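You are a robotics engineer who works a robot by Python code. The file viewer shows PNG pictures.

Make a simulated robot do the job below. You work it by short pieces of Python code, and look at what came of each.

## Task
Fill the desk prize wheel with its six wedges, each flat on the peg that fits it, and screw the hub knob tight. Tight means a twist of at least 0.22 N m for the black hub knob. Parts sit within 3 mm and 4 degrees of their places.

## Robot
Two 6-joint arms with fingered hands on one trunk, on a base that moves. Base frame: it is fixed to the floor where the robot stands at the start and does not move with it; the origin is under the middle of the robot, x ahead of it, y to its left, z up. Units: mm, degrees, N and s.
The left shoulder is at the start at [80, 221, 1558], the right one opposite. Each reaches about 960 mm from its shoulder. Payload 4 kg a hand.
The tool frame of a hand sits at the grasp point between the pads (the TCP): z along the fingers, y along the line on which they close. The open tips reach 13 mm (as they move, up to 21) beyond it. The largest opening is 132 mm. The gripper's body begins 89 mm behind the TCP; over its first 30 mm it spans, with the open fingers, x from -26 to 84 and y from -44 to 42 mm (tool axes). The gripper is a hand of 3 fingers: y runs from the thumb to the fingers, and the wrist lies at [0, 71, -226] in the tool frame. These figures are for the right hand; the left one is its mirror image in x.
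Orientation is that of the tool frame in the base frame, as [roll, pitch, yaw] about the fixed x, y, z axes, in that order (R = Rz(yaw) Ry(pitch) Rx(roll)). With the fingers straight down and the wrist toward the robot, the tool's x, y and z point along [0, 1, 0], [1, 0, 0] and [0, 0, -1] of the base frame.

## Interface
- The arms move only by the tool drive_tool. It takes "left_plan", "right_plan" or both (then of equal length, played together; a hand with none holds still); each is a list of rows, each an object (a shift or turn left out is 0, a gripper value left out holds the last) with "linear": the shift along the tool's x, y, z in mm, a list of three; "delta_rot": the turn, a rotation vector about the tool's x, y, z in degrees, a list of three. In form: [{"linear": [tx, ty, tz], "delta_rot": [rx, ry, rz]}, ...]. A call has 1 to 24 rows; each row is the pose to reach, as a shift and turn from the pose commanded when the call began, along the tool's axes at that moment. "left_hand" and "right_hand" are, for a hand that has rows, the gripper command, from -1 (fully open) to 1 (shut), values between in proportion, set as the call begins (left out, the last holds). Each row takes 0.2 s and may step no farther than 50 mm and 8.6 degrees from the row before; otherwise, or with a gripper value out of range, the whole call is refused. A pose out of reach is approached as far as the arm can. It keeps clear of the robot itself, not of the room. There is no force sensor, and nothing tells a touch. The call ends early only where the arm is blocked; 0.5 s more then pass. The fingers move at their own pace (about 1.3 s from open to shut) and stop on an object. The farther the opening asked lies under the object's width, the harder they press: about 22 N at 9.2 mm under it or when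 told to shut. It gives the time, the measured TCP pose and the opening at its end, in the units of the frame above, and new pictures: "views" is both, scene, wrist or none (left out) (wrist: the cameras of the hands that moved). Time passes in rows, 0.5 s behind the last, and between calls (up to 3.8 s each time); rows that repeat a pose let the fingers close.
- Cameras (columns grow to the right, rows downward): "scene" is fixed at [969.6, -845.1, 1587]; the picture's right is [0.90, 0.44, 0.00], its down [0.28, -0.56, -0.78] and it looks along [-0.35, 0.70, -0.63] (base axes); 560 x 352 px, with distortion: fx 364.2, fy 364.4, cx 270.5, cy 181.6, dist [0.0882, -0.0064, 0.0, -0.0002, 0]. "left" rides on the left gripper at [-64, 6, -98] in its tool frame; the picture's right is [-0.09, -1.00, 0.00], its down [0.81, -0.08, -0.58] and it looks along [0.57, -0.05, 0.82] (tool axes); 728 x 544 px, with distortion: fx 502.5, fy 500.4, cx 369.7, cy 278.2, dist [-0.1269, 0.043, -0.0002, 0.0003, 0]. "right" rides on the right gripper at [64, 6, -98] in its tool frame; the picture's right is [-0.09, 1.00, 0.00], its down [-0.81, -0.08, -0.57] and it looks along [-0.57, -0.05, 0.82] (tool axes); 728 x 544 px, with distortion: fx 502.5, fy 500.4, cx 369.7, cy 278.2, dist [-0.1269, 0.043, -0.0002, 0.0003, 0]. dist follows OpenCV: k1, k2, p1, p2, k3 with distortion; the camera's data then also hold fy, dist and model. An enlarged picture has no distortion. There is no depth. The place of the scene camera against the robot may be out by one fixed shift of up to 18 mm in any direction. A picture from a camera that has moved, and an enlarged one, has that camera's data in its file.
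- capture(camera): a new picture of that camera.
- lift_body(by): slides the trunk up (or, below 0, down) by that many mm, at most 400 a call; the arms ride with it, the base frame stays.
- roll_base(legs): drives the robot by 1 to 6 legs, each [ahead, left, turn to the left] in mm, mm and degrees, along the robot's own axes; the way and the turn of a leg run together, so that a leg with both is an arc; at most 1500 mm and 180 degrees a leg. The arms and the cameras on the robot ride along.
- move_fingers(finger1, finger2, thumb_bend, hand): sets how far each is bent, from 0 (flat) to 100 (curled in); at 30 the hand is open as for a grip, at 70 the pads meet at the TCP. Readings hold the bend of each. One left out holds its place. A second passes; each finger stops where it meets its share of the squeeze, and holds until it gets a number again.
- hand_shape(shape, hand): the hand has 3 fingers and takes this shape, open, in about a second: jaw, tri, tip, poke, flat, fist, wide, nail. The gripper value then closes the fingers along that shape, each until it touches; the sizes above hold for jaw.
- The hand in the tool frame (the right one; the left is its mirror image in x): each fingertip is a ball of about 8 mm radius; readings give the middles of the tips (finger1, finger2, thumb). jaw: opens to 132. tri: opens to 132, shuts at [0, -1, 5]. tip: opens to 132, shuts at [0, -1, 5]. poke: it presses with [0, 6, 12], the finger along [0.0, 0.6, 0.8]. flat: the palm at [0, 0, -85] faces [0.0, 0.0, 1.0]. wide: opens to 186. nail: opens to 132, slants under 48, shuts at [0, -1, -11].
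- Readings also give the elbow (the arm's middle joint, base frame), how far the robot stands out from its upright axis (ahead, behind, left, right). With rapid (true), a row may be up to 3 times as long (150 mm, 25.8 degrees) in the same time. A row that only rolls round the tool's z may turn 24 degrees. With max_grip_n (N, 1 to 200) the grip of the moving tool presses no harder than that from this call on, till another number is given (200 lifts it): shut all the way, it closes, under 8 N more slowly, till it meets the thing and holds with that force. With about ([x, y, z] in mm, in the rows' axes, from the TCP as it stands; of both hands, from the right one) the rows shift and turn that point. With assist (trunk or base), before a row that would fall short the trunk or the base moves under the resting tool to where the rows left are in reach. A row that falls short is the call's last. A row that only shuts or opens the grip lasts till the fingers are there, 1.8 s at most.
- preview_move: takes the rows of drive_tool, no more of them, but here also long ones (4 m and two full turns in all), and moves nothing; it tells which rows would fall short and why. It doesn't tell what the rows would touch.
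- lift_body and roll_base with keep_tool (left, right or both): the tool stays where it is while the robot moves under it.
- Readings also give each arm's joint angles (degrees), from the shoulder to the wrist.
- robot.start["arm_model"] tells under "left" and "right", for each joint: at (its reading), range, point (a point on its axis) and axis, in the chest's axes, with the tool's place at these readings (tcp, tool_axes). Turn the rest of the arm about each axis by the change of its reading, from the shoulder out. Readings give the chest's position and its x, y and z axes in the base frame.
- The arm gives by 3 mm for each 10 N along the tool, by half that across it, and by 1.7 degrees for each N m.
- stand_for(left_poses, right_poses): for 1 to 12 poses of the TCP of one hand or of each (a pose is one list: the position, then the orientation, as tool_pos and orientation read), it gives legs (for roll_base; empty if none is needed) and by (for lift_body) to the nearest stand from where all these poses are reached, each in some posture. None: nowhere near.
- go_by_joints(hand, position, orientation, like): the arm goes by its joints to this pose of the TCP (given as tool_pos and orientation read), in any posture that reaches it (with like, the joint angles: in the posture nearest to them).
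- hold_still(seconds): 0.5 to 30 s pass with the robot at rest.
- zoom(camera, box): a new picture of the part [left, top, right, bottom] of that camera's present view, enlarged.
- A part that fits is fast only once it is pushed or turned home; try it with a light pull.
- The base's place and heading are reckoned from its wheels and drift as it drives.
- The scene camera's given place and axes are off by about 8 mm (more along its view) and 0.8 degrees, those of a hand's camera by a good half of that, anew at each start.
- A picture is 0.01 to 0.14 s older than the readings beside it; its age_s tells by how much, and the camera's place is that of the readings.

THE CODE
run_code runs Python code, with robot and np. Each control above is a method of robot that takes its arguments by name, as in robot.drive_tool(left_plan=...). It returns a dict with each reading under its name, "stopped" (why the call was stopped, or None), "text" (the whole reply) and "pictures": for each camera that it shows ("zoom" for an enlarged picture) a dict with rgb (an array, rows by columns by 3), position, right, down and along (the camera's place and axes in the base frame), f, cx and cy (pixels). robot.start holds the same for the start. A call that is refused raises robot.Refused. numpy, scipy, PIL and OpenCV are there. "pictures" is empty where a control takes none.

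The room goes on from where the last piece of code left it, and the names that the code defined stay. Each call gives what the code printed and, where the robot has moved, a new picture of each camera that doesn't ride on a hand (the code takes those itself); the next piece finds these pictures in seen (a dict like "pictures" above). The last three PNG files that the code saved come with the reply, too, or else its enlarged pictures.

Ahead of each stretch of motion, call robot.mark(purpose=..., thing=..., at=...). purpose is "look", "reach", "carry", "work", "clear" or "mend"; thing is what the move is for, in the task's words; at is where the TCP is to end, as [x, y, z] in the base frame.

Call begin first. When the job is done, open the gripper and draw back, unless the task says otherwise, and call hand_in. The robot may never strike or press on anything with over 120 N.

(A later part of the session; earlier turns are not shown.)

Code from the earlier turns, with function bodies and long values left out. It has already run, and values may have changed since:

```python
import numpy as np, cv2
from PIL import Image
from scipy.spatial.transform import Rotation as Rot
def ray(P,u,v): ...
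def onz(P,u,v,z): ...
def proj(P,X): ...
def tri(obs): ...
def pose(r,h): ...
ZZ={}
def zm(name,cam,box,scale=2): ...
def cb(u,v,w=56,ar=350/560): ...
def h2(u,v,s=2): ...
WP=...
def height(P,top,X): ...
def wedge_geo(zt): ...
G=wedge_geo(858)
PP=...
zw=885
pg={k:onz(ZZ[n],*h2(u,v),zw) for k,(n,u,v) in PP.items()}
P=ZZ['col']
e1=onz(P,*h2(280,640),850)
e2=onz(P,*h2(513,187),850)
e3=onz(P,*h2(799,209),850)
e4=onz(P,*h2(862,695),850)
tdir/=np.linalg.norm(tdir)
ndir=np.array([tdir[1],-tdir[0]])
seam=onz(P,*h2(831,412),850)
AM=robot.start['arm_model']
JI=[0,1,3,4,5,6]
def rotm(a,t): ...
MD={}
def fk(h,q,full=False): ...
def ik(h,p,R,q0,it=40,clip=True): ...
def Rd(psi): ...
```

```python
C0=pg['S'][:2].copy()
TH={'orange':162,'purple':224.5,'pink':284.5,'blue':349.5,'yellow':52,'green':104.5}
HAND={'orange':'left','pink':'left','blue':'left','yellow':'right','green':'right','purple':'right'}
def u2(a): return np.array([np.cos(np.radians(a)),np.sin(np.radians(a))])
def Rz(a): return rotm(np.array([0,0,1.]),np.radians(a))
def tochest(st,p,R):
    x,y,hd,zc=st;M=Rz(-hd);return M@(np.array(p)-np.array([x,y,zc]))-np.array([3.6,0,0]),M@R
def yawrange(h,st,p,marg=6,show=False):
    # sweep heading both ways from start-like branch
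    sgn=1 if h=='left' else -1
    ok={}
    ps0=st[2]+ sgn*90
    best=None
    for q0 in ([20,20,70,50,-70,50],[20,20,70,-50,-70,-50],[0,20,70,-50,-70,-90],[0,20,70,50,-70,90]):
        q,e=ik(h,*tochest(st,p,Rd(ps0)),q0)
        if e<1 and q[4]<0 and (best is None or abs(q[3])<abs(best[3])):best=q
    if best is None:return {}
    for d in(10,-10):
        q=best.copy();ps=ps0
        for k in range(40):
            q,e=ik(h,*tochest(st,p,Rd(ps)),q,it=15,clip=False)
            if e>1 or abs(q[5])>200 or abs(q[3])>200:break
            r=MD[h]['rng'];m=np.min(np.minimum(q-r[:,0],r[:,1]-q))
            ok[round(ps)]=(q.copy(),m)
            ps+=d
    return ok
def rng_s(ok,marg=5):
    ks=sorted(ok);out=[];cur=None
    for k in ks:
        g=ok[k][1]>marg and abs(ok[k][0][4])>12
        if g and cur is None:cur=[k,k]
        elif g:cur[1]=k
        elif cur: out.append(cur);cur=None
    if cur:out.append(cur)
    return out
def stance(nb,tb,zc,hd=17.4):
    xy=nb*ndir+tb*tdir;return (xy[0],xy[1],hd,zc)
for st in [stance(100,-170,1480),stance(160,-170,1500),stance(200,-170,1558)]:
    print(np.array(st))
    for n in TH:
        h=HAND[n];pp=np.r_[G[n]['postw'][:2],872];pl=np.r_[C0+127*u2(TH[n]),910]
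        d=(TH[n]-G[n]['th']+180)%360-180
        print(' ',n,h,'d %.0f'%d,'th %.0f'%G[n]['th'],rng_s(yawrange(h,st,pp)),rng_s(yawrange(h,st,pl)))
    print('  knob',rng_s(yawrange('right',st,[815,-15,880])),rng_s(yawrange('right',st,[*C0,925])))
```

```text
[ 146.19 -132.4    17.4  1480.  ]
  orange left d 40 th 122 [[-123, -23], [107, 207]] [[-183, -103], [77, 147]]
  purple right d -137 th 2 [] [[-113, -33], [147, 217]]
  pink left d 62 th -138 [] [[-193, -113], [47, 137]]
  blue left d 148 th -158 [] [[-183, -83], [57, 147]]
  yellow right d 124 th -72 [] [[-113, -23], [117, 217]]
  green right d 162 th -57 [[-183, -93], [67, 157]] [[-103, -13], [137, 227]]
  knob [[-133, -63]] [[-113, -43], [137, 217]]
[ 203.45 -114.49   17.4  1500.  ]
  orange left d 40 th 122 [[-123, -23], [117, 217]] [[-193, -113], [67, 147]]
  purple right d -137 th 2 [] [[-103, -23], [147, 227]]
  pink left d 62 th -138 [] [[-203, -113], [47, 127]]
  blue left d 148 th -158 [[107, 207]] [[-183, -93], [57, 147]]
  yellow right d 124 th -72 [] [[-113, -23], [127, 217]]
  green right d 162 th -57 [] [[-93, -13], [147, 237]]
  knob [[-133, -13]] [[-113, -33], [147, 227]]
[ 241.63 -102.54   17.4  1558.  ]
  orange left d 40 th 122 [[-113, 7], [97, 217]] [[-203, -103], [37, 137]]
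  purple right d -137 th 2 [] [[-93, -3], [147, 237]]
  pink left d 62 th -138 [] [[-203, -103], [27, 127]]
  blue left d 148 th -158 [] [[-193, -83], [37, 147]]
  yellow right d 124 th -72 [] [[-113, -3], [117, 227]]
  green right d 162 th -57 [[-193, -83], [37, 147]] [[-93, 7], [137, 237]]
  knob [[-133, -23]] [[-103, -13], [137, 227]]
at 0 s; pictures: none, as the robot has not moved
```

```python
def sub1(ax,a,b):
    a=a-ax*(ax@a);b=b-ax*(ax@b);return np.arctan2(ax@np.cross(a,b),a@b)
for h in MD:
    m=MD[h];W=m['pt'][4];m['Wt']=m['R'].T@(W-m['tcp']);print(m['Wt'])
    S=m['pt'][1];E=m['pt'][2];a=m['ax'][1]
    pl=lambda v:v-a*(a@v)
    m['L1']=np.linalg.norm(pl(E-S));m['L2']=np.linalg.norm(pl(W-E));print(m['L1'],m['L2'],a@(W-S))
def wrap(a): return (np.asarray(a)+180)%360-180
def aik(h,p,R):
    m=MD[h];W=p+R@m['Wt'];S=m['pt'][1];E=m['pt'][2];W0=m['pt'][4];ax=m['ax']
    d=np.linalg.norm(W-S)
    if d>m['L1']+m['L2']-1: return []
    t1=sub1(ax[0],W0-S,W-S);R1=rotm(ax[0],t1)
    cur=sub1(ax[2],E-S,W0-E)
    c=(d*d-m['L1']**2-m['L2']**2)/(2*m['L1']*m['L2']);t3=np.sign(cur)*np.arccos(np.clip(c,-1,1))-cur
    R3=rotm(ax[2],t3);W1=E+R3@(W0-E)
    t2=sub1(ax[1],W1-S,R1.T@(W-S));R2=rotm(ax[1],t2)
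    Rw=(R1@R2@R3).T@R@m['R'].T
    v=Rw@ax[5];a4,a5,a6=ax[3],ax[4],ax[5]
    cur5=sub1(a5,a4,a6);ang=np.arccos(np.clip(a4@v,-1,1));out=[]
    for sg in(1,-1):
        t5=sg*ang-cur5;R5=rotm(a5,t5);t4=sub1(a4,R5@a6,v);R4=rotm(a4,t4)
        Rr=(R4@R5).T@Rw;t6=sub1(a6,a5,Rr@a5)
        out.append(wrap(m['at']+np.degrees([t1,t2,t3,t4,t5,t6])))
    out.sort(key=lambda q:q[4]);return out
def margin(h,q):
    r=MD[h]['rng'];return np.min(np.minimum(q-r[:,0],r[:,1]-q))
st=stance(160,-170,1500)
for ps in range(-180,180,20):
    qs=aik('right',*tochest(st,[*C0,925],Rd(ps)))
    print(ps,[ (q.round(0),round(margin('right',q))) for q in qs], np.linalg.norm(fk('right',qs[0])[0]-tochest(st,[*C0,925],Rd(ps))[0]).round(1))
```

```text
[   0.     70.74 -225.68]
376.8165853638854 344.20408176426554 0.021699237068186862
[  -0.05   70.66 -225.67]
376.9233075722414 344.1182500196371 -0.016299959820687812
-180 [(array([ -51.,  -10.,  111.,  -37.,  -85., -114.]), 30), (array([-51., -10., 111., 143.,  85.,  66.]), 21)] 0.1
-160 [(array([ -48.,  -13.,  114.,  -29.,  -72., -132.]), 33), (array([-48., -13., 114., 151.,  72.,  48.]), 13)] 0.1
-140 [(array([ -44.,  -16.,  115.,  -15.,  -63., -156.]), 16), (array([-44., -16., 115., 165.,  63.,  24.]), -1)] 0.2
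-120 [(array([-39., -16., 116.,   3., -60., 176.]), -4), (array([ -39.,  -16.,  116., -177.,   60.,   -4.]), -13)] 0.2
-100 [(array([-34., -15., 115.,  20., -65., 149.]), 23), (array([ -34.,  -15.,  115., -160.,   65.,  -31.]), 4)] 0.2
-80 [(array([-30., -13., 113.,  32., -76., 127.]), 34), (array([ -30.,  -13.,  113., -148.,   76.,  -53.]), 16)] 0.2
-60 [(array([-28.,  -9., 110.,  38., -88., 109.]), 27), (array([ -28.,   -9.,  110., -142.,   88.,  -71.]), 22)] 0.2
-40 [(array([ -28.,   -6.,  106.,   41., -101.,   94.]), 14), (array([ -28.,   -6.,  106., -139.,  101.,  -86.]), 14)] 0.2
-20 [(array([ -29.,   -2.,  102.,   40., -113.,   79.]), 2), (array([ -29.,   -2.,  102., -140.,  113., -101.]), 2)] 0.2
0 [(array([ -31.,    1.,   99.,   35., -124.,   62.]), -9), (array([ -31.,    1.,   99., -145.,  124., -118.]), -9)] 0.1
20 [(array([ -34.,    4.,   96.,   27., -132.,   44.]), -17), (array([ -34.,    4.,   96., -153.,  132., -136.]), -17)] 0.1
40 [(array([ -37.,    5.,   95.,   14., -138.,   21.]), -23), (array([ -37.,    5.,   95., -166.,  138., -159.]), -23)] 0.1
60 [(array([ -40.,    5.,   94.,   -2., -140.,   -4.]), -25), (array([-40.,   5.,  94., 178., 140., 176.]), -25)] 0.1
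80 [(array([ -44.,    5.,   95.,  -18., -137.,  -28.]), -22), (array([-44.,   5.,  95., 162., 137., 152.]), -22)] 0.0
100 [(array([ -47.,    3.,   97.,  -30., -130.,  -49.]), -15), (array([-47.,   3.,  97., 150., 130., 131.]), -15)] 0.0
120 [(array([ -49.,    0.,  100.,  -37., -121.,  -67.]), -6), (array([-49.,   0., 100., 143., 121., 113.]), -6)] 0.0
140 [(array([ -51.,   -3.,  104.,  -40., -110.,  -83.]), 5), (array([-51.,  -3., 104., 140., 110.,  97.]), 5)] 0.0
160 [(array([-51.,  -7., 107., -40., -98., -98.]), 17), (array([-51.,  -7., 107., 140.,  98.,  82.]), 17)] 0.1
at 0 s; pictures: none, as the robot has not moved
```

```python
def path_margin(h,st,poses):
    qp=None;mm=99;ext=0
    for p,R in poses:
        qs=aik(h,*tochest(st,p,R))
        if not qs:return -99
        q=qs[0]
        if qp is not None and np.abs(q-qp).max()>70:return -98
        mm=min(mm,margin(h,q),abs(q[4])-10,q[2]-15);qp=q
    return mm
def carry_poses(pp,pl,ps,d,zc=935,N=14):
    P=[(pp,Rd(ps))]
    for s in np.linspace(0,1,N):
        p=pp*(1-s)+pl*s;p[2]=(pp[2]+35)*(1-s)+zc*s
        P.append((p,Rd(ps+d*s)))
    P.append((pl,Rd(ps+d)));return P
def options(st,n,h,thr=0):
    pp=np.r_[G[n]['postw'][:2],872];pl=np.r_[C0+127*u2(TH[n]),907]
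    d0=float(wrap(TH[n]-G[n]['th']));out=[]
    for d in(d0,d0-np.sign(d0)*360):
        if abs(d)>240:continue
        for ps in range(-180,180,10):
            m=path_margin(h,st,carry_poses(pp,pl,ps,d))
            vis=float(wrap(ps-(G[n]['th']+(90 if h=='left' else -90))))
            if m>thr:out.append((round(d),ps,round(m),round(vis)))
    return out
for st in [stance(200,-170,1585),stance(260,-170,1585)]:
    print(np.array(st))
    for n in TH:
        print(n,HAND[n],options(st,n,HAND[n],-8))
```

```text
[ 241.63 -102.54   17.4  1585.  ]
orange left [(40, -120, -4, 28), (40, -110, -7, 38), (40, 50, -8, -162), (40, 60, -6, -152), (40, 70, -4, -142), (40, 80, -1, -132), (40, 90, 2, -122), (40, 100, 5, -112)]
purple right []
pink left [(62, 0, -8, 48), (62, 10, -7, 58), (62, 20, -7, 68), (62, 30, -7, 78), (62, 40, -7, 88), (62, 50, -8, 98), (62, 60, -8, 108), (62, 70, -8, 118)]
blue left [(148, -140, -7, -72), (148, -130, -7, -62), (148, -120, -7, -52), (148, -110, -7, -42), (148, -100, -7, -32), (148, -90, -6, -22), (148, -80, -6, -12), (148, -70, -5, -2), (148, -60, -5, 8), (-212, -180, -6, -112), (-212, -170, -6, -102), (-212, -160, -5, -92), (-212, -150, -4, -82), (-212, 140, -7, -152), (-212, 150, -7, -142), (-212, 160, -7, -132), (-212, 170, -7, -122)]
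yellow right [(124, -180, 25, -18), (124, -170, 24, -8), (124, -160, 23, 2), (124, -150, 20, 12), (124, -140, 15, 22), (124, -130, 10, 32), (124, -120, 6, 42), (124, -110, 2, 52), (124, -100, -1, 62), (124, -90, -4, 72), (124, -80, -6, 82), (124, 0, -7, 162), (124, 10, -5, 172), (124, 20, -2, -178), (124, 30, 2, -168), (124, 40, 6, -158), (124, 50, 11, -148), (124, 60, 17, -138), (124, 70, 23, -128), (124, 80, 29, -118), (124, 90, 29, -108), (124, 100, 15, -98), (124, 110, 0, -88), (124, 160, 8, -38), (124, 170, 25, -28)]
green right [(162, -180, 23, -33), (162, -170, 17, -23), (162, -160, 12, -13), (162, -150, 7, -3), (162, -140, 3, 7), (162, -130, -1, 17), (162, -120, -4, 27), (162, -110, -6, 37), (162, -100, -8, 47), (162, -10, -7, 137), (162, 0, -6, 147), (162, 10, -4, 157), (162, 20, -1, 167), (162, 30, 3, 177), (162, 40, 7, -173), (162, 50, 11, -163), (162, 60, 17, -153), (162, 70, 22, -143), (162, 80, 11, -133), (162, 90, -5, -123), (162, 160, -7, -53), (162, 170, 11, -43)]
[ 298.89  -84.63   17.4  1585.  ]
orange left [(40, -120, -7, 28), (40, -40, -8, 108), (40, -30, -8, 118), (40, -20, -8, 128), (40, 70, -7, -142), (40, 80, -5, -132), (40, 90, -7, -122)]
purple right [(223, -180, -4, -92), (223, -170, -6, -82)]
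pink left [(62, -40, -8, 8), (62, -30, -7, 18), (62, -20, -5, 28), (62, -10, -5, 38), (62, 0, -4, 48), (62, 10, -4, 58), (62, 20, -4, 68), (62, 30, -4, 78), (62, 40, -5, 88), (62, 50, -5, 98), (62, 60, -6, 108), (62, 70, -8, 118)]
blue left [(148, -40, -8, 28), (148, -30, -7, 38), (148, -20, -6, 48), (148, -10, -6, 58), (-212, -150, -7, -82), (-212, -140, -4, -72), (-212, 90, -7, 158), (-212, 100, -8, 168)]
yellow right [(124, -180, 2, -18), (124, -170, 2, -8), (124, -160, 3, 2), (124, -150, 4, 12), (124, -140, 6, 22), (124, -130, 8, 32), (124, -120, 5, 42), (124, -110, 1, 52), (124, -100, -2, 62), (124, -90, -5, 72), (124, -80, -7, 82), (124, 10, -6, 172), (124, 20, -3, -178), (124, 30, 0, -168), (124, 40, 4, -158), (124, 50, 9, -148), (124, 60, 13, -138), (124, 70, 18, -128), (124, 80, 23, -118), (124, 90, 21, -108), (124, 100, 20, -98), (124, 110, 9, -88), (124, 160, -3, -38), (124, 170, 2, -28)]
green right [(162, -180, 26, -33), (162, -170, 20, -23), (162, -160, 14, -13), (162, -150, 9, -3), (162, -140, 4, 7), (162, -130, 0, 17), (162, -120, -3, 27), (162, -110, -6, 37), (162, -10, -7, 137), (162, 0, -5, 147), (162, 10, -3, 157), (162, 20, 1, 167), (162, 30, 5, 177), (162, 40, 9, -173), (162, 50, 14, -163), (162, 60, 20, -153), (162, 70, 26, -143), (162, 80, 22, -133), (162, 90, 7, -123), (162, 160, 8, -53), (162, 170, 26, -43)]
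at 0 s; pictures: none, as the robot has not moved
```

```python
def Rt(psi,tilt): return Rd(psi)@rotm(np.array([1.,0,0]),np.radians(tilt))
# sign check: which tilt brings the wrist axis nearer to vertical
print(Rt(0,10)@np.array([0,-.639,.769]),Rt(0,-10)@np.array([0,-.639,.769]))
import time
def qtab(h,st,p):
    T={}
    for ps in range(-180,180,5):
        qs=aik(h,*tochest(st,p,Rd(ps)))
        T[ps]=None if not qs else (qs[0],min(margin(h,qs[0]),qs[0][2]-12,abs(qs[0][4])-12))
    return T
def opts2(st,n,h,vmax=100):
    pp=np.r_[G[n]['postw'][:2],872];pl=np.r_[C0+127*u2(TH[n]),907]
    A=qtab(h,st,pp);B=qtab(h,st,pl);d0=float(wrap(TH[n]-G[n]['th']));out=[]
    sg=1 if h=='left' else -1
    for ps in A:
        a=A[ps];b=B[int(wrap(5*round((ps+d0)/5)))]
        vis=float(wrap(ps-(G[n]['th']+sg*90)))
        if a is None or b is None or abs(vis)>vmax:continue
        out.append((round(min(a[1],b[1]),1),ps,round(vis),round(a[0][5]),round(b[0][5]),round(a[1]),round(b[1])))
    out.sort(reverse=True);return out
t0=time.time();res=[]
for nb in(170,210,250,290):
  for tb in(-260,-200,-140,-80):
    st=stance(nb,tb,1585)
    o={n:opts2(st,n,HAND[n]) for n in TH}
    print(nb,tb,[ (n,o[n][0][0] if o[n] else None) for n in TH])
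print(time.time()-t0)
```

```text
[-0.76  0.   -0.65] [-0.5   0.   -0.87]
170 -260 [('orange', np.float64(33.0)), ('purple', np.float64(-2.6)), ('pink', np.float64(19.2)), ('blue', np.float64(2.0)), ('yellow', np.float64(28.3)), ('green', np.float64(41.8))]
170 -200 [('orange', np.float64(36.3)), ('purple', np.float64(-4.7)), ('pink', np.float64(18.8)), ('blue', np.float64(15.4)), ('yellow', np.float64(33.6)), ('green', np.float64(40.9))]
170 -140 [('orange', np.float64(40.6)), ('purple', None), ('pink', np.float64(19.1)), ('blue', np.float64(23.5)), ('yellow', np.float64(35.7)), ('green', np.float64(41.5))]
170 -80 [('orange', np.float64(37.6)), ('purple', None), ('pink', np.float64(20.4)), ('blue', np.float64(26.6)), ('yellow', np.float64(33.3)), ('green', np.float64(39.8))]
210 -260 [('orange', np.float64(28.7)), ('purple', np.float64(-0.4)), ('pink', np.float64(21.3)), ('blue', np.float64(16.8)), ('yellow', np.float64(26.5)), ('green', np.float64(40.7))]
210 -200 [('orange', np.float64(32.6)), ('purple', np.float64(-2.2)), ('pink', np.float64(21.2)), ('blue', np.float64(25.3)), ('yellow', np.float64(27.9)), ('green', np.float64(37.6))]
210 -140 [('orange', np.float64(32.0)), ('purple', np.float64(-3.9)), ('pink', np.float64(20.2)), ('blue', np.float64(32.4)), ('yellow', np.float64(27.2)), ('green', np.float64(36.0))]
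210 -80 [('orange', np.float64(29.6)), ('purple', np.float64(-4.0)), ('pink', np.float64(19.6)), ('blue', np.float64(36.5)), ('yellow', np.float64(27.0)), ('green', np.float64(37.6))]
250 -260 [('orange', np.float64(24.2)), ('purple', np.float64(8.4)), ('pink', np.float64(24.3)), ('blue', np.float64(26.8)), ('yellow', np.float64(21.4)), ('green', np.float64(38.2))]
250 -200 [('orange', np.float64(21.5)), ('purple', np.float64(1.7)), ('pink', np.float64(25.7)), ('blue', np.float64(35.1)), ('yellow', np.float64(25.6)), ('green', np.float64(33.9))]
250 -140 [('orange', np.float64(20.8)), ('purple', np.float64(-1.0)), ('pink', np.float64(24.1)), ('blue', np.float64(40.5)), ('yellow', np.float64(19.4)), ('green', np.float64(32.3))]
250 -80 [('orange', np.float64(20.7)), ('purple', np.float64(-0.6)), ('pink', np.float64(21.4)), ('blue', np.float64(39.6)), ('yellow', np.float64(20.4)), ('green', np.float64(32.0))]
290 -260 [('orange', np.float64(8.7)), ('purple', np.float64(9.0)), ('pink', np.float64(29.3)), ('blue', np.float64(36.7)), ('yellow', np.float64(16.6)), ('green', np.float64(32.8))]
290 -200 [('orange', np.float64(8.6)), ('purple', np.float64(7.3)), ('pink', np.float64(29.2)), ('blue', np.float64(40.6)), ('yellow', np.float64(14.1)), ('green', np.float64(33.3))]
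290 -140 [('orange', np.float64(8.8)), ('purple', np.float64(3.4)), ('pink', np.float64(29.0)), ('blue', np.float64(40.3)), ('yellow', np.float64(12.4)), ('green', np.float64(34.2))]
290 -80 [('orange', np.float64(11.0)), ('purple', np.float64(3.9)), ('pink', np.float64(23.4)), ('blue', np.float64(40.7)), ('yellow', np.float64(10.0)), ('green', np.float64(34.4))]
6.629637241363525
at 0 s; pictures: none, as the robot has not moved
```

```python
for nb,tb,hd in [(230,-300,17.4),(250,-260,17.4),(250,-300,17.4),(250,-340,17.4),(270,-280,17.4),(250,-260,30),(250,-260,5)]:
    st=stance(nb,tb,1585,hd);print(nb,tb,hd)
    for n in TH:
        o=opts2(st,n,HAND[n],125 if n=='purple' else 60)
        print('   ',n,[tuple(int(x) for x in k) for k in o[:(7 if n=='purple' else 3)]])
```

```text
230 -300 17.4
    orange [(24, -145, 3, 127, -62, 34, 25), (24, -150, -2, 120, -64, 37, 24), (23, -140, 8, 134, -59, 32, 23)]
    purple [(14, 150, -122, -111, 66, 38, 14), (11, 155, -117, -117, 62, 35, 11), (9, 160, -112, -123, 58, 32, 9), (6, 165, -107, -130, 55, 30, 7), (5, -75, 13, 63, -52, 14, 5), (4, 170, -102, -138, 51, 27, 4), (3, -80, 8, 68, -48, 19, 3)]
    pink [(22, 0, 48, -70, 76, 25, 22), (21, 5, 53, -66, 80, 22, 25), (19, -5, 43, -73, 73, 27, 19)]
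    blue [(13, -80, -12, -97, 68, 13, 16), (13, -85, -17, -104, 65, 18, 13), (10, -90, -22, -111, 61, 21, 11)]
    yellow [(18, 145, -53, -58, 150, 19, 22), (18, -125, 37, 47, 57, 19, 21), (18, 150, -48, -58, 142, 18, 30)]
    green [(31, 155, -58, -127, 108, 31, 47), (27, 160, -53, -135, 103, 28, 47), (27, -160, -13, 136, 68, 28, 29)]
250 -260 17.4
    orange [(24, -170, -22, 102, -59, 51, 24), (23, -175, -27, 97, -62, 49, 23), (21, -165, -17, 106, -57, 47, 22)]
    purple [(14, 150, -122, -118, 65, 36, 14), (11, 155, -117, -124, 62, 33, 12), (9, 160, -112, -131, 58, 31, 9), (8, -65, 23, 53, -57, 11, 8), (6, 165, -107, -138, 55, 28, 7), (6, -70, 18, 57, -53, 17, 6), (4, 170, -102, -146, 51, 26, 5)]
    pink [(24, 0, 48, -69, 83, 24, 27), (24, -5, 43, -72, 79, 27, 24), (21, 5, 53, -65, 86, 21, 31)]
    blue [(26, -65, 3, -87, 85, 27, 29), (26, -70, -2, -92, 81, 29, 26), (23, -60, 8, -82, 89, 24, 33)]
    yellow [(15, 140, -58, 117, 157, 17, 15), (12, -115, 47, 36, 52, 13, 16), (12, -110, 52, 34, 48, 12, 15)]
    green [(28, -165, -18, 126, 76, 31, 29), (28, -170, -23, 134, 80, 28, 31), (26, -160, -13, 119, 72, 35, 26)]
250 -300 17.4
    orange [(22, -150, -2, 118, -54, 39, 23), (22, -155, -7, 113, -56, 42, 22), (21, -160, -12, 108, -58, 45, 21)]
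    purple [(16, 150, -122, -113, 69, 39, 16), (13, 155, -117, -118, 65, 36, 13), (10, 160, -112, -125, 61, 34, 11), (10, -60, 28, 53, -61, 15, 10), (9, -55, 33, 48, -64, 10, 13), (8, 165, -107, -132, 57, 31, 8), (8, -65, 23, 58, -57, 20, 8)]
    pink [(24, 0, 48, -72, 78, 26, 24), (23, 5, 53, -69, 81, 24, 27), (21, -5, 43, -76, 74, 29, 21)]
    blue [(19, -70, -2, -92, 77, 19, 22), (19, -75, -7, -97, 73, 23, 19), (16, -80, -12, -103, 69, 25, 16)]
    yellow [(14, -110, 52, 32, 47, 14, 19), (14, -105, 57, 30, 42, 14, 15), (11, 140, -58, -29, 161, 18, 11)]
    green [(29, 155, -58, -127, 111, 30, 44), (28, -155, -8, 123, 66, 32, 29), (28, -160, -13, 131, 70, 28, 31)]
250 -340 17.4
    orange [(22, -125, 23, 149, -57, 23, 22), (21, -130, 18, 141, -59, 28, 21), (20, -135, 13, 133, -61, 30, 20)]
    purple [(17, 150, -122, -108, 71, 42, 18), (14, 155, -117, -113, 67, 39, 15), (13, -55, 33, 53, -64, 17, 13), (12, 160, -112, -119, 63, 36, 12), (11, -50, 38, 49, -68, 11, 16), (10, -60, 28, 58, -61, 21, 11), (9, 165, -107, -125, 59, 33, 10)]
    pink [(23, 5, 53, -71, 75, 26, 23), (22, 10, 58, -67, 79, 23, 26), (20, 0, 48, -75, 72, 29, 20)]
    blue [(10, -85, -17, -106, 60, 14, 10), (8, -80, -12, -98, 64, 8, 12), (7, -90, -22, -114, 56, 17, 8)]
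    yellow [(12, 145, -53, -30, 156, 13, 16), (7, 150, -48, -30, 148, 8, 24), (7, 140, -58, -30, 164, 17, 8)]
    green [(35, 155, -58, -111, 110, 36, 40), (33, 160, -53, -118, 105, 34, 38), (29, 165, -48, -125, 100, 30, 36)]
270 -280 17.4
    orange [(16, -160, -12, 108, -45, 47, 16), (15, -155, -7, 113, -43, 43, 15), (14, -165, -17, 103, -46, 47, 15)]
    purple [(17, 150, -122, -116, 70, 39, 17), (14, 155, -117, -122, 66, 36, 15), (12, -50, 38, 45, -65, 19, 13), (12, -45, 43, 41, -69, 15, 12), (12, 160, -112, -129, 63, 33, 12), (11, -55, 33, 50, -61, 22, 11), (10, -40, 48, 37, -72, 10, 12)]
    pink [(27, 0, 48, -73, 82, 28, 28), (24, 5, 53, -69, 86, 25, 31), (24, -5, 43, -77, 79, 31, 25)]
    blue [(28, -60, 8, -86, 87, 28, 31), (28, -65, 3, -91, 84, 31, 28), (25, -55, 13, -81, 91, 25, 35)]
    yellow [(7, -105, 57, 22, 46, 7, 15), (4, -110, 52, 24, 50, 5, 16), (1, -115, 47, 26, 55, 2, 18)]
    green [(29, -165, -18, 126, 78, 29, 31), (28, -160, -13, 119, 73, 33, 29), (26, -155, -8, 112, 69, 36, 26)]
250 -260 30
    orange [(30, -165, -17, 112, -75, 43, 30), (29, -170, -22, 107, -78, 46, 29), (29, -160, -12, 117, -72, 40, 29)]
    purple [(19, 150, -122, -124, 70, 36, 20), (17, -35, 53, 30, -69, 18, 17), (16, 155, -117, -130, 67, 34, 17), (16, -30, 58, 26, -73, 17, 17), (16, -40, 48, 35, -66, 18, 16), (15, 35, 123, -23, -133, 15, 24), (14, -25, 63, 22, -76, 14, 16)]
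    pink [(21, -5, 43, -65, 76, 21, 22), (18, -10, 38, -69, 72, 24, 19), (18, 0, 48, -61, 80, 19, 25)]
    blue [(15, -90, -22, -103, 65, 19, 15), (14, -85, -17, -96, 69, 15, 18), (12, -95, -27, -110, 61, 22, 13)]
    yellow [(-11, -105, 57, 16, 48, -12, 9), (-13, -110, 52, 19, 53, -14, 11), (-15, -115, 47, 22, 57, -16, 13)]
    green [(32, -175, -28, 120, 88, 32, 35), (31, -170, -23, 114, 84, 36, 32), (28, -165, -18, 108, 80, 36, 29)]
250 -260 5
    orange [(9, -160, -12, 105, -30, 32, 9), (8, -165, -17, 100, -31, 31, 9), (8, -155, -7, 110, -29, 32, 9)]
    purple [(10, 150, -122, -111, 60, 30, 10), (7, 155, -117, -117, 56, 30, 8), (5, 160, -112, -124, 53, 28, 5), (3, 165, -107, -132, 49, 25, 3), (1, 170, -102, -140, 45, 23, 1), (0, 175, -97, -149, 40, 21, 0), (-1, -100, -12, 77, -37, 8, -2)]
    pink [(28, 0, 48, -77, 84, 28, 30), (27, 5, 53, -73, 88, 28, 34), (27, -5, 43, -80, 81, 29, 27)]
    blue [(34, -55, 13, -86, 92, 35, 36), (32, -60, 8, -90, 88, 37, 32), (32, -50, 18, -81, 96, 32, 39)]
    yellow [(27, -140, 22, 68, 67, 27, 30), (27, -135, 27, 66, 62, 28, 27), (26, -145, 17, 71, 71, 26, 32)]
    green [(29, 155, -58, -136, 105, 30, 39), (28, -165, -18, 141, 70, 28, 30), (27, -160, -13, 133, 66, 31, 28)]
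at 0 s; pictures: none, as the robot has not moved
```

```python
for nb,tb,hd in [(230,-270,17.4),(250,-270,17.4),(270,-270,17.4),(250,-300,17.4),(270,-300,12),(290,-300,8)]:
    st=stance(nb,tb,1585,hd);print(nb,tb,hd)
    o=opts2(st,'purple','right',125);o.sort(key=lambda k:k[1])
    print([(k[1],k[5],k[6]) for k in o if k[1]%10==0])
    print('  ',[(n,int(opts2(st,n,HAND[n],45)[0][0])) for n in TH if n!='purple'])
    T=qtab('right',st,np.r_[C0,930]);print('  knob R',[(k,int(v[1])) for k,v in T.items() if k%20==0 and v])
```

```text
230 -270 17.4
[(-180, 11, 0), (-170, -7, -4), (-160, 13, -6), (-150, 26, -8), (-140, 31, -8), (-130, 36, -8), (-120, 38, -8), (-110, 33, -6), (-100, 28, -4), (-90, 22, 0), (-80, 12, 3), (150, 36, 13), (160, 30, 8), (170, 25, 3)]
   [('orange', 26), ('pink', 21), ('blue', 20), ('yellow', 19), ('green', 28)]
  knob R [(-180, 29), (-160, 38), (-140, 40), (-120, 17), (-100, -1), (-80, 29), (-60, 50), (-40, 36), (-20, 24), (0, 12), (20, 2), (40, -4), (60, -8), (80, -9), (100, -7), (120, -1), (140, 6), (160, 16)]
250 -270 17.4
[(-180, 10, 1), (-170, -6, -2), (-160, 13, -5), (-150, 27, -7), (-140, 32, -8), (-130, 38, -9), (-120, 44, -8), (-110, 40, -7), (-100, 36, -5), (-90, 32, -2), (-80, 26, 2), (-70, 19, 6), (-60, 7, 11), (150, 37, 15), (160, 31, 10), (170, 27, 5)]
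   [('orange', 23), ('pink', 23), ('blue', 25), ('yellow', 10), ('green', 29)]
  knob R [(-180, 27), (-160, 35), (-140, 37), (-120, 22), (-100, -5), (-80, 25), (-60, 50), (-40, 38), (-20, 25), (0, 13), (20, 3), (40, -3), (60, -8), (80, -10), (100, -8), (120, -3), (140, 4), (160, 15)]
270 -270 17.4
[(-180, 9, 3), (-170, -6, -1), (-160, 13, -4), (-150, 29, -6), (-140, 34, -8), (-130, 39, -9), (-120, 46, -8), (-110, 46, -7), (-100, 43, -6), (-90, 39, -3), (-80, 34, 0), (-70, 29, 4), (-60, 24, 9), (-50, 17, 13), (-40, 6, 12), (150, 38, 17), (160, 32, 12), (170, 27, 7)]
   [('orange', 15), ('pink', 25), ('blue', 30), ('yellow', 0), ('green', 30)]
  knob R [(-180, 25), (-160, 32), (-140, 34), (-120, 26), (-100, -5), (-80, 22), (-60, 47), (-40, 40), (-20, 26), (0, 14), (20, 4), (40, -3), (60, -8), (80, -10), (100, -9), (120, -4), (140, 3), (160, 13)]
250 -300 17.4
[(-180, 16, 2), (-170, -3, -2), (-160, 6, -5), (-150, 24, -7), (-140, 31, -8), (-130, 36, -8), (-120, 42, -8), (-110, 43, -7), (-100, 39, -5), (-90, 35, -2), (-80, 30, 2), (-70, 23, 6), (-60, 15, 10), (150, 39, 16), (160, 34, 11), (170, 28, 6)]
   [('orange', 22), ('pink', 21), ('blue', 19), ('yellow', 7), ('green', 28)]
  knob R [(-180, 26), (-160, 33), (-140, 35), (-120, 24), (-100, -6), (-80, 22), (-60, 47), (-40, 40), (-20, 27), (0, 15), (20, 5), (40, -1), (60, -6), (80, -8), (100, -7), (120, -2), (140, 5), (160, 14)]
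270 -300 12
[(-180, 18, 2), (-170, -1, -2), (-160, 5, -4), (-150, 23, -6), (-140, 30, -8), (-130, 36, -8), (-120, 42, -8), (-110, 43, -7), (-100, 39, -5), (-90, 35, -2), (-80, 30, 2), (-70, 24, 6), (-60, 16, 11), (150, 40, 16), (160, 34, 11), (170, 29, 6)]
   [('orange', 10), ('pink', 24), ('blue', 29), ('yellow', 13), ('green', 28)]
  knob R [(-180, 26), (-160, 28), (-140, 30), (-120, 24), (-100, -6), (-80, 21), (-60, 45), (-40, 40), (-20, 27), (0, 16), (20, 6), (40, -1), (60, -6), (80, -8), (100, -6), (120, -2), (140, 5), (160, 15)]
290 -300 8
[(-180, 18, 2), (-170, -1, -1), (-160, 4, -4), (-150, 22, -6), (-140, 30, -8), (-130, 36, -8), (-120, 42, -8), (-110, 44, -7), (-100, 41, -5), (-90, 36, -2), (-80, 32, 1), (-70, 26, 6), (-60, 19, 8), (-50, 9, 7), (150, 40, 17), (160, 34, 11), (170, 29, 7)]
   [('orange', 5), ('pink', 23), ('blue', 34), ('yellow', 13), ('green', 27)]
  knob R [(-180, 23), (-160, 23), (-140, 25), (-120, 25), (-100, -5), (-80, 20), (-60, 40), (-40, 41), (-20, 28), (0, 16), (20, 6), (40, -1), (60, -6), (80, -8), (100, -6), (120, -2), (140, 5), (160, 14)]
at 0 s; pictures: none, as the robot has not moved
```

```python
st=stance(230,-265,1585);print(st)
th=np.radians(st[2]);d=Rz(-st[2]/2)[:2,:2]@(np.array(st[:2])-np.array([1.5,.4]))*(th/2)/np.sin(th/2);print(d)
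pr=Rz(st[2])@np.array([459.4,-617.5,970])+np.array([st[0],st[1],0])
robot.mark(purpose='reach',thing='wedges on the desk',at=[float(x) for x in pr])
r=robot.lift_body(by=28);print(r['stopped'])
r=robot.roll_base(legs=[[float(d[0]),float(d[1]),17.5]]);print(r['text'])
LAST=r
```

```text
(np.float64(298.6202724765491), np.float64(-184.25778915973018), 17.4, 1585)
[ 266.79 -228.35]
None
time_s: 4.3
left_tool_pos: [592.7, 513.7, 1012.6]
left_orientation: [-180.0, 0.0, 107.9]
left_opening: 131.9
left_shape: jaw
left_bend: [30.0, 30.0, 30.0]
left_fingertips: [[-12.0, 74.4, 4.8], [12.2, 75.0, 4.7], [-0.4, -75.3, 4.0]]
left_joint angles: [35.4, 39.3, 0.0, 43.6, -24.3, -115.1, -39.4]
left_elbow: [458.0, 269.8, 1319.1]
right_tool_pos: [915.4, -628.1, 969.6]
right_orientation: [-179.9, 0.0, 107.8]
right_opening: 131.8
right_shape: jaw
right_bend: [30.0, 30.0, 30.0]
right_fingertips: [[12.2, 73.9, 5.1], [-12.4, 74.7, 4.6], [0.9, -74.8, 4.3]]
right_joint angles: [41.6, 42.9, 0.0, 29.3, -25.9, -102.9, -40.4]
right_elbow: [691.8, -484.1, 1337.5]
trunk travel left (down, up): [-839.0, 1.0]
robot x, y, heading: [286.7, -180.7, 17.9]
stands out: [640.0, 290.0, 625.0, 672.0]
chest position: [292.4, -180.0, 1585.7]
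chest axes: [[0.9519, 0.3063, -0.0023], [-0.3063, 0.9519, -0.0002], [0.0022, 0.0009, 1.0]]
at 4 s; pictures: scene
```

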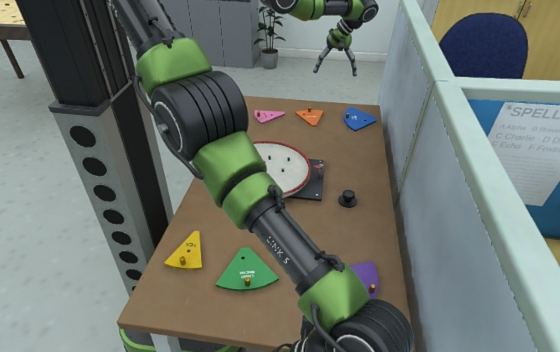

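```python
import pickle
from scipy.spatial.transform import Slerp
OBS=[]
def snap(h,name,r=None):
    global LAST
    c=robot.capture(camera=h);P=dict(c['pictures'][h])
    rr=c if h+'_tool_pos' in c else LAST
    P['tp'],P['tR']=pose(rr,h);P['hand']=h;P['tips']=np.array(rr[h+'_fingertips']);ZZ[name]=P
    Image.fromarray(P['rgb']).save(name+'.png');return P
P=snap('left','L1');P=snap('right','R1')
print(robot.capture(camera='left').keys())
def curst():
    x,y,hd=LAST['robot x, y, heading'];return (x,y,hd,LAST['chest position'][2])
print(aik('right',*tochest(curst(),*pose(LAST,'right')))[0],aik('left',*tochest(curst(),*pose(LAST,'left')))[0])
```

```text
dict_keys(['stopped', 'text', 'taken', 'pictures'])
[ 41.42  46.87  21.06 -25.62 -99.39 -38.34] [  34.92   40.23   41.39  -23.91 -114.32  -38.41]
at 4 s; pictures: L1.png, R1.png
```

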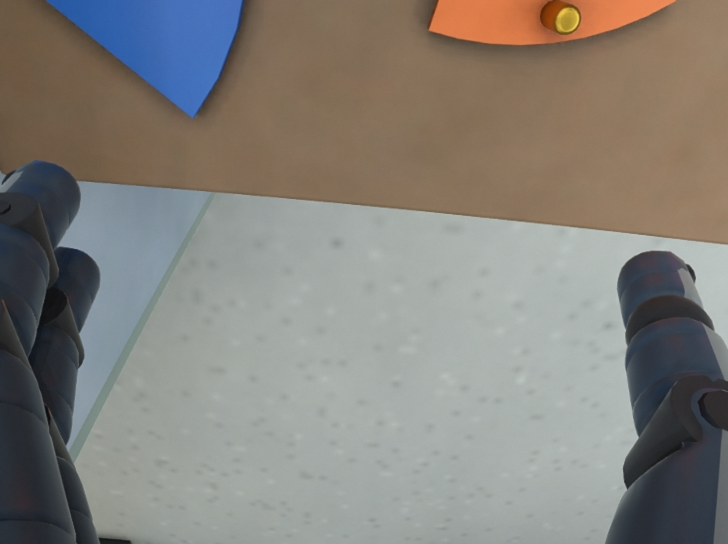

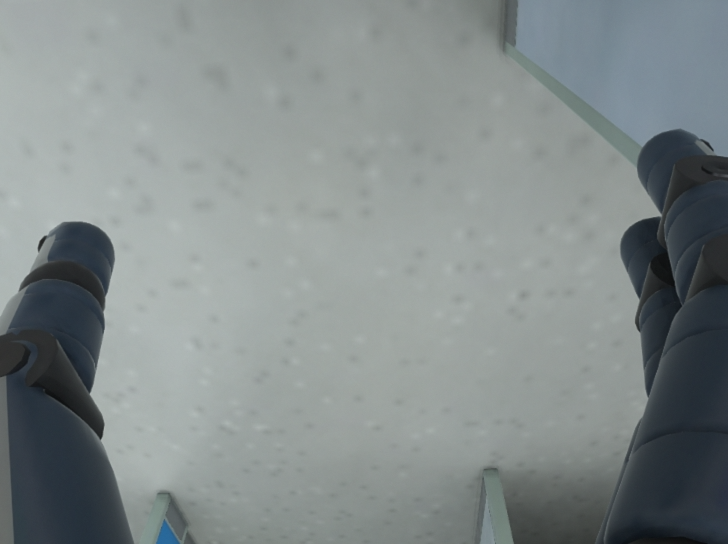

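```python
def tochest(st,p,R):
    c=np.array(LAST['chest position']);M=np.array(LAST['chest axes']);return M@(np.array(p)-c),M@R
print(aik('right',*tochest(0,*pose(LAST,'right')))[0],aik('left',*tochest(0,*pose(LAST,'left')))[0])
P=ZZ['L1']
for z in(840,850,858,866,875):
    a=onz(P,194,118,z);b=onz(P,429,31,z);c=onz(P,567,18,z+19)
    A=onz(ZZ['blue'],*h2(385,103),z);B=onz(ZZ['orange'],*h2(825,243),z);C=onz(ZZ['orange'],*h2(551,173),z+19)
    print(z,a,b,c,A,B,C,np.linalg.norm(a-b).round(1),np.linalg.norm(A-B).round(1),np.linalg.norm(a-c).round(1),np.linalg.norm(A-C).round(1))
```

```text
[  41.32   45.32   24.33  -25.65 -100.85  -39.05] [  35.16   39.97   42.12  -24.01 -114.57  -38.75]
840 [673.86 568.2  840.  ] [574.94 478.4  840.  ] [521.78 444.63 859.  ] [642.9  601.95 840.  ] [547.52 515.56 840.  ] [495.66 484.56 859.  ] 133.6 128.7 196.9 189.3
850 [671.8  564.01 850.  ] [576.54 477.53 850.  ] [525.61 445.03 869.  ] [647.28 582.58 850.  ] [553.17 497.34 850.  ] [502.17 466.29 869.  ] 128.7 127.0 189.4 186.9
858 [670.15 560.66 858.  ] [577.81 476.83 858.  ] [528.67 445.36 877.  ] [650.78 567.08 858.  ] [557.69 482.77 858.  ] [507.38 451.68 877.  ] 124.7 125.6 183.5 185.0
866 [668.5  557.31 866.  ] [579.09 476.14 866.  ] [531.73 445.68 885.  ] [654.28 551.58 866.  ] [562.21 468.2  866.  ] [512.58 437.07 885.  ] 120.8 124.2 177.6 183.2
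875 [666.65 553.54 875.  ] [580.52 475.35 875.  ] [535.18 446.04 894.  ] [658.21 534.15 875.  ] [567.3  451.81 875.  ] [518.44 420.63 894.  ] 116.3 122.7 170.9 181.1
at 4 s; pictures: none, as the robot has not moved
```

```python
CMD={h:pose(LAST,h) for h in('left','right')}
def psi_of(R): return float(np.degrees(np.arctan2(R[1,1],R[0,1])))
from scipy.interpolate import PchipInterpolator
def Rw(w): # w=[x,y,z,psi,tilt_x,tilt_y]
    return Rd(w[3])@Rot.from_rotvec([w[4],w[5],0],degrees=True).as_matrix()
def w_of(p,R,near=None):
    z=R[:,2];ax=np.cross([0,0,-1.],z);s=np.linalg.norm(ax)
    T=np.eye(3) if s<1e-9 else rotm(ax/s,np.arctan2(s,-z[2]))
    R0=T.T@R;ps=psi_of(R0);rv=Rot.from_matrix(R0.T@R).as_rotvec(degrees=True)
    if near is not None: ps=near+float(wrap(ps-near))
    return np.r_[p,ps,rv[0],rv[1]]
def mkpath(h,ways,v=42,w=8.0,n=None,ease=True):
    ways=[np.r_[np.array(x,float),np.zeros(6-len(x))] for x in ways]
    W=np.array([w_of(*CMD[h],near=ways[0][3])]+ways)
    seg=[max(np.linalg.norm(b[:3]-a[:3])/v,np.linalg.norm(b[3:]-a[3:])/w,0.3) for a,b in zip(W[:-1],W[1:])]
    s=np.r_[0,np.cumsum(seg)];f=PchipInterpolator(s,W,axis=0)
    ss=np.linspace(0,s[-1],600);Wd=f(ss)
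    c=np.r_[0,np.cumsum(np.maximum(np.maximum(np.linalg.norm(np.diff(Wd[:,:3],axis=0),axis=1)/v,np.linalg.norm(np.diff(Wd[:,3:],axis=0),axis=1)/w),1e-6))]
    N=n or max(int(np.ceil(c[-1]+(1 if ease else 0))),2)
    wt=np.ones(N)
    if ease and N>2: wt[0]=wt[-1]=0.55
    u=np.cumsum(wt)/wt.sum()*c[-1]
    return [f(np.interp(x,c,ss)) for x in u]
def rows_of(h,path):
    p0,R0=CMD[h];rows=[]
    for x in path:
        rows.append(dict(linear=[float(a) for a in R0.T@(x[:3]-p0)],delta_rot=[float(a) for a in Rot.from_matrix(R0.T@Rw(x)).as_rotvec(degrees=True)]))
    return rows
def check(h,path,pv=True):
    out=[]
    for x in path:
        qs=aik(h,*tochest(0,x[:3],Rw(x)))
        out.append(None if not qs else qs[0])
    print(h,len(path),'rows; margins',[None if q is None else int(margin(h,q)) for q in out]);print(' q end',out[-1])
    if pv and len(path)<=24:
        print(robot.preview_move(**{h+'_plan':rows_of(h,path)})['text'])
def run(paths,grip={},show=True,**kw):
    global LAST
    N=max(len(p) for p in paths.values())
    paths={h:list(p)+[p[-1]]*(N-len(p)) for h,p in paths.items()}
    k=0;parts=int(np.ceil(N/24));sz=int(np.ceil(N/parts))
    while k<N:
        a=dict(kw)
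        for h,p in paths.items():
            a[h+'_plan']=rows_of(h,p[k:k+sz])
            if h in grip and k==0:a[h+'_hand']=float(grip[h])
        r=robot.drive_tool(**a);LAST=r
        for h,p in paths.items():
            x=p[min(k+sz,N)-1];CMD[h]=(x[:3].copy(),Rw(x))
        if r['stopped']:
            print('STOPPED',r['stopped'],r['text'])
            for h in paths:CMD[h]=pose(r,h)
            break
        k+=sz
    if show:
        for h in paths: print(h,'cmd',w_of(*CMD[h]),'meas',w_of(*pose(r,h)),'open',r[h+'_opening'],'q',r[h+'_joint angles'],'chest',r['chest position'][2],'t',r['time_s'])
    return r
def gv(op): return 1-op/66.
pa=mkpath('right',[[850,-385,975,90]]);check('right',pa)
```

```text
right 11 rows; margins [10, 8, 7, 8, 8, 9, 11, 12, 14, 16, 17]
 q end [ 10.66   6.11  87.43 -40.   -97.35 -86.79]
every row is in reach
right fingertips at the last pose, as now bent (base frame): [[836.0, -311.0, 971.0], [860.0, -311.0, 971.0], [848.0, -460.0, 972.0]]
at 4 s; pictures: scene
```

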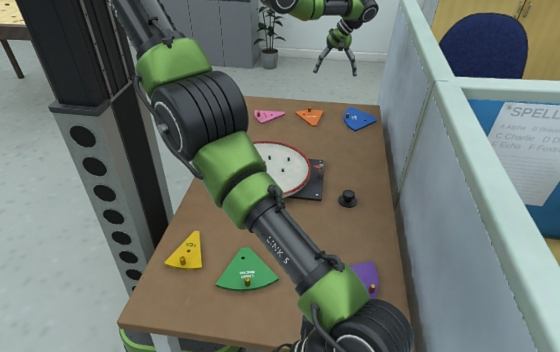

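```python
robot.mark(purpose='reach',thing='purple wedge',at=[972,-300,870])
pa=mkpath('right',[[860,-350,975,90]])
run({'right':pa});P=snap('right','R2')
```

```text
right cmd [ 860. -350.  975.   90.    0.    0.] meas [ 857.7 -350.4  976.5   89.7    0.     0. ] open 131.8 q [6.3, 7.6, 0.0, 85.9, -39.8, -100.0, -83.1] chest 1586.2 t 7.9
at 8 s; pictures: scene, R2.png
```

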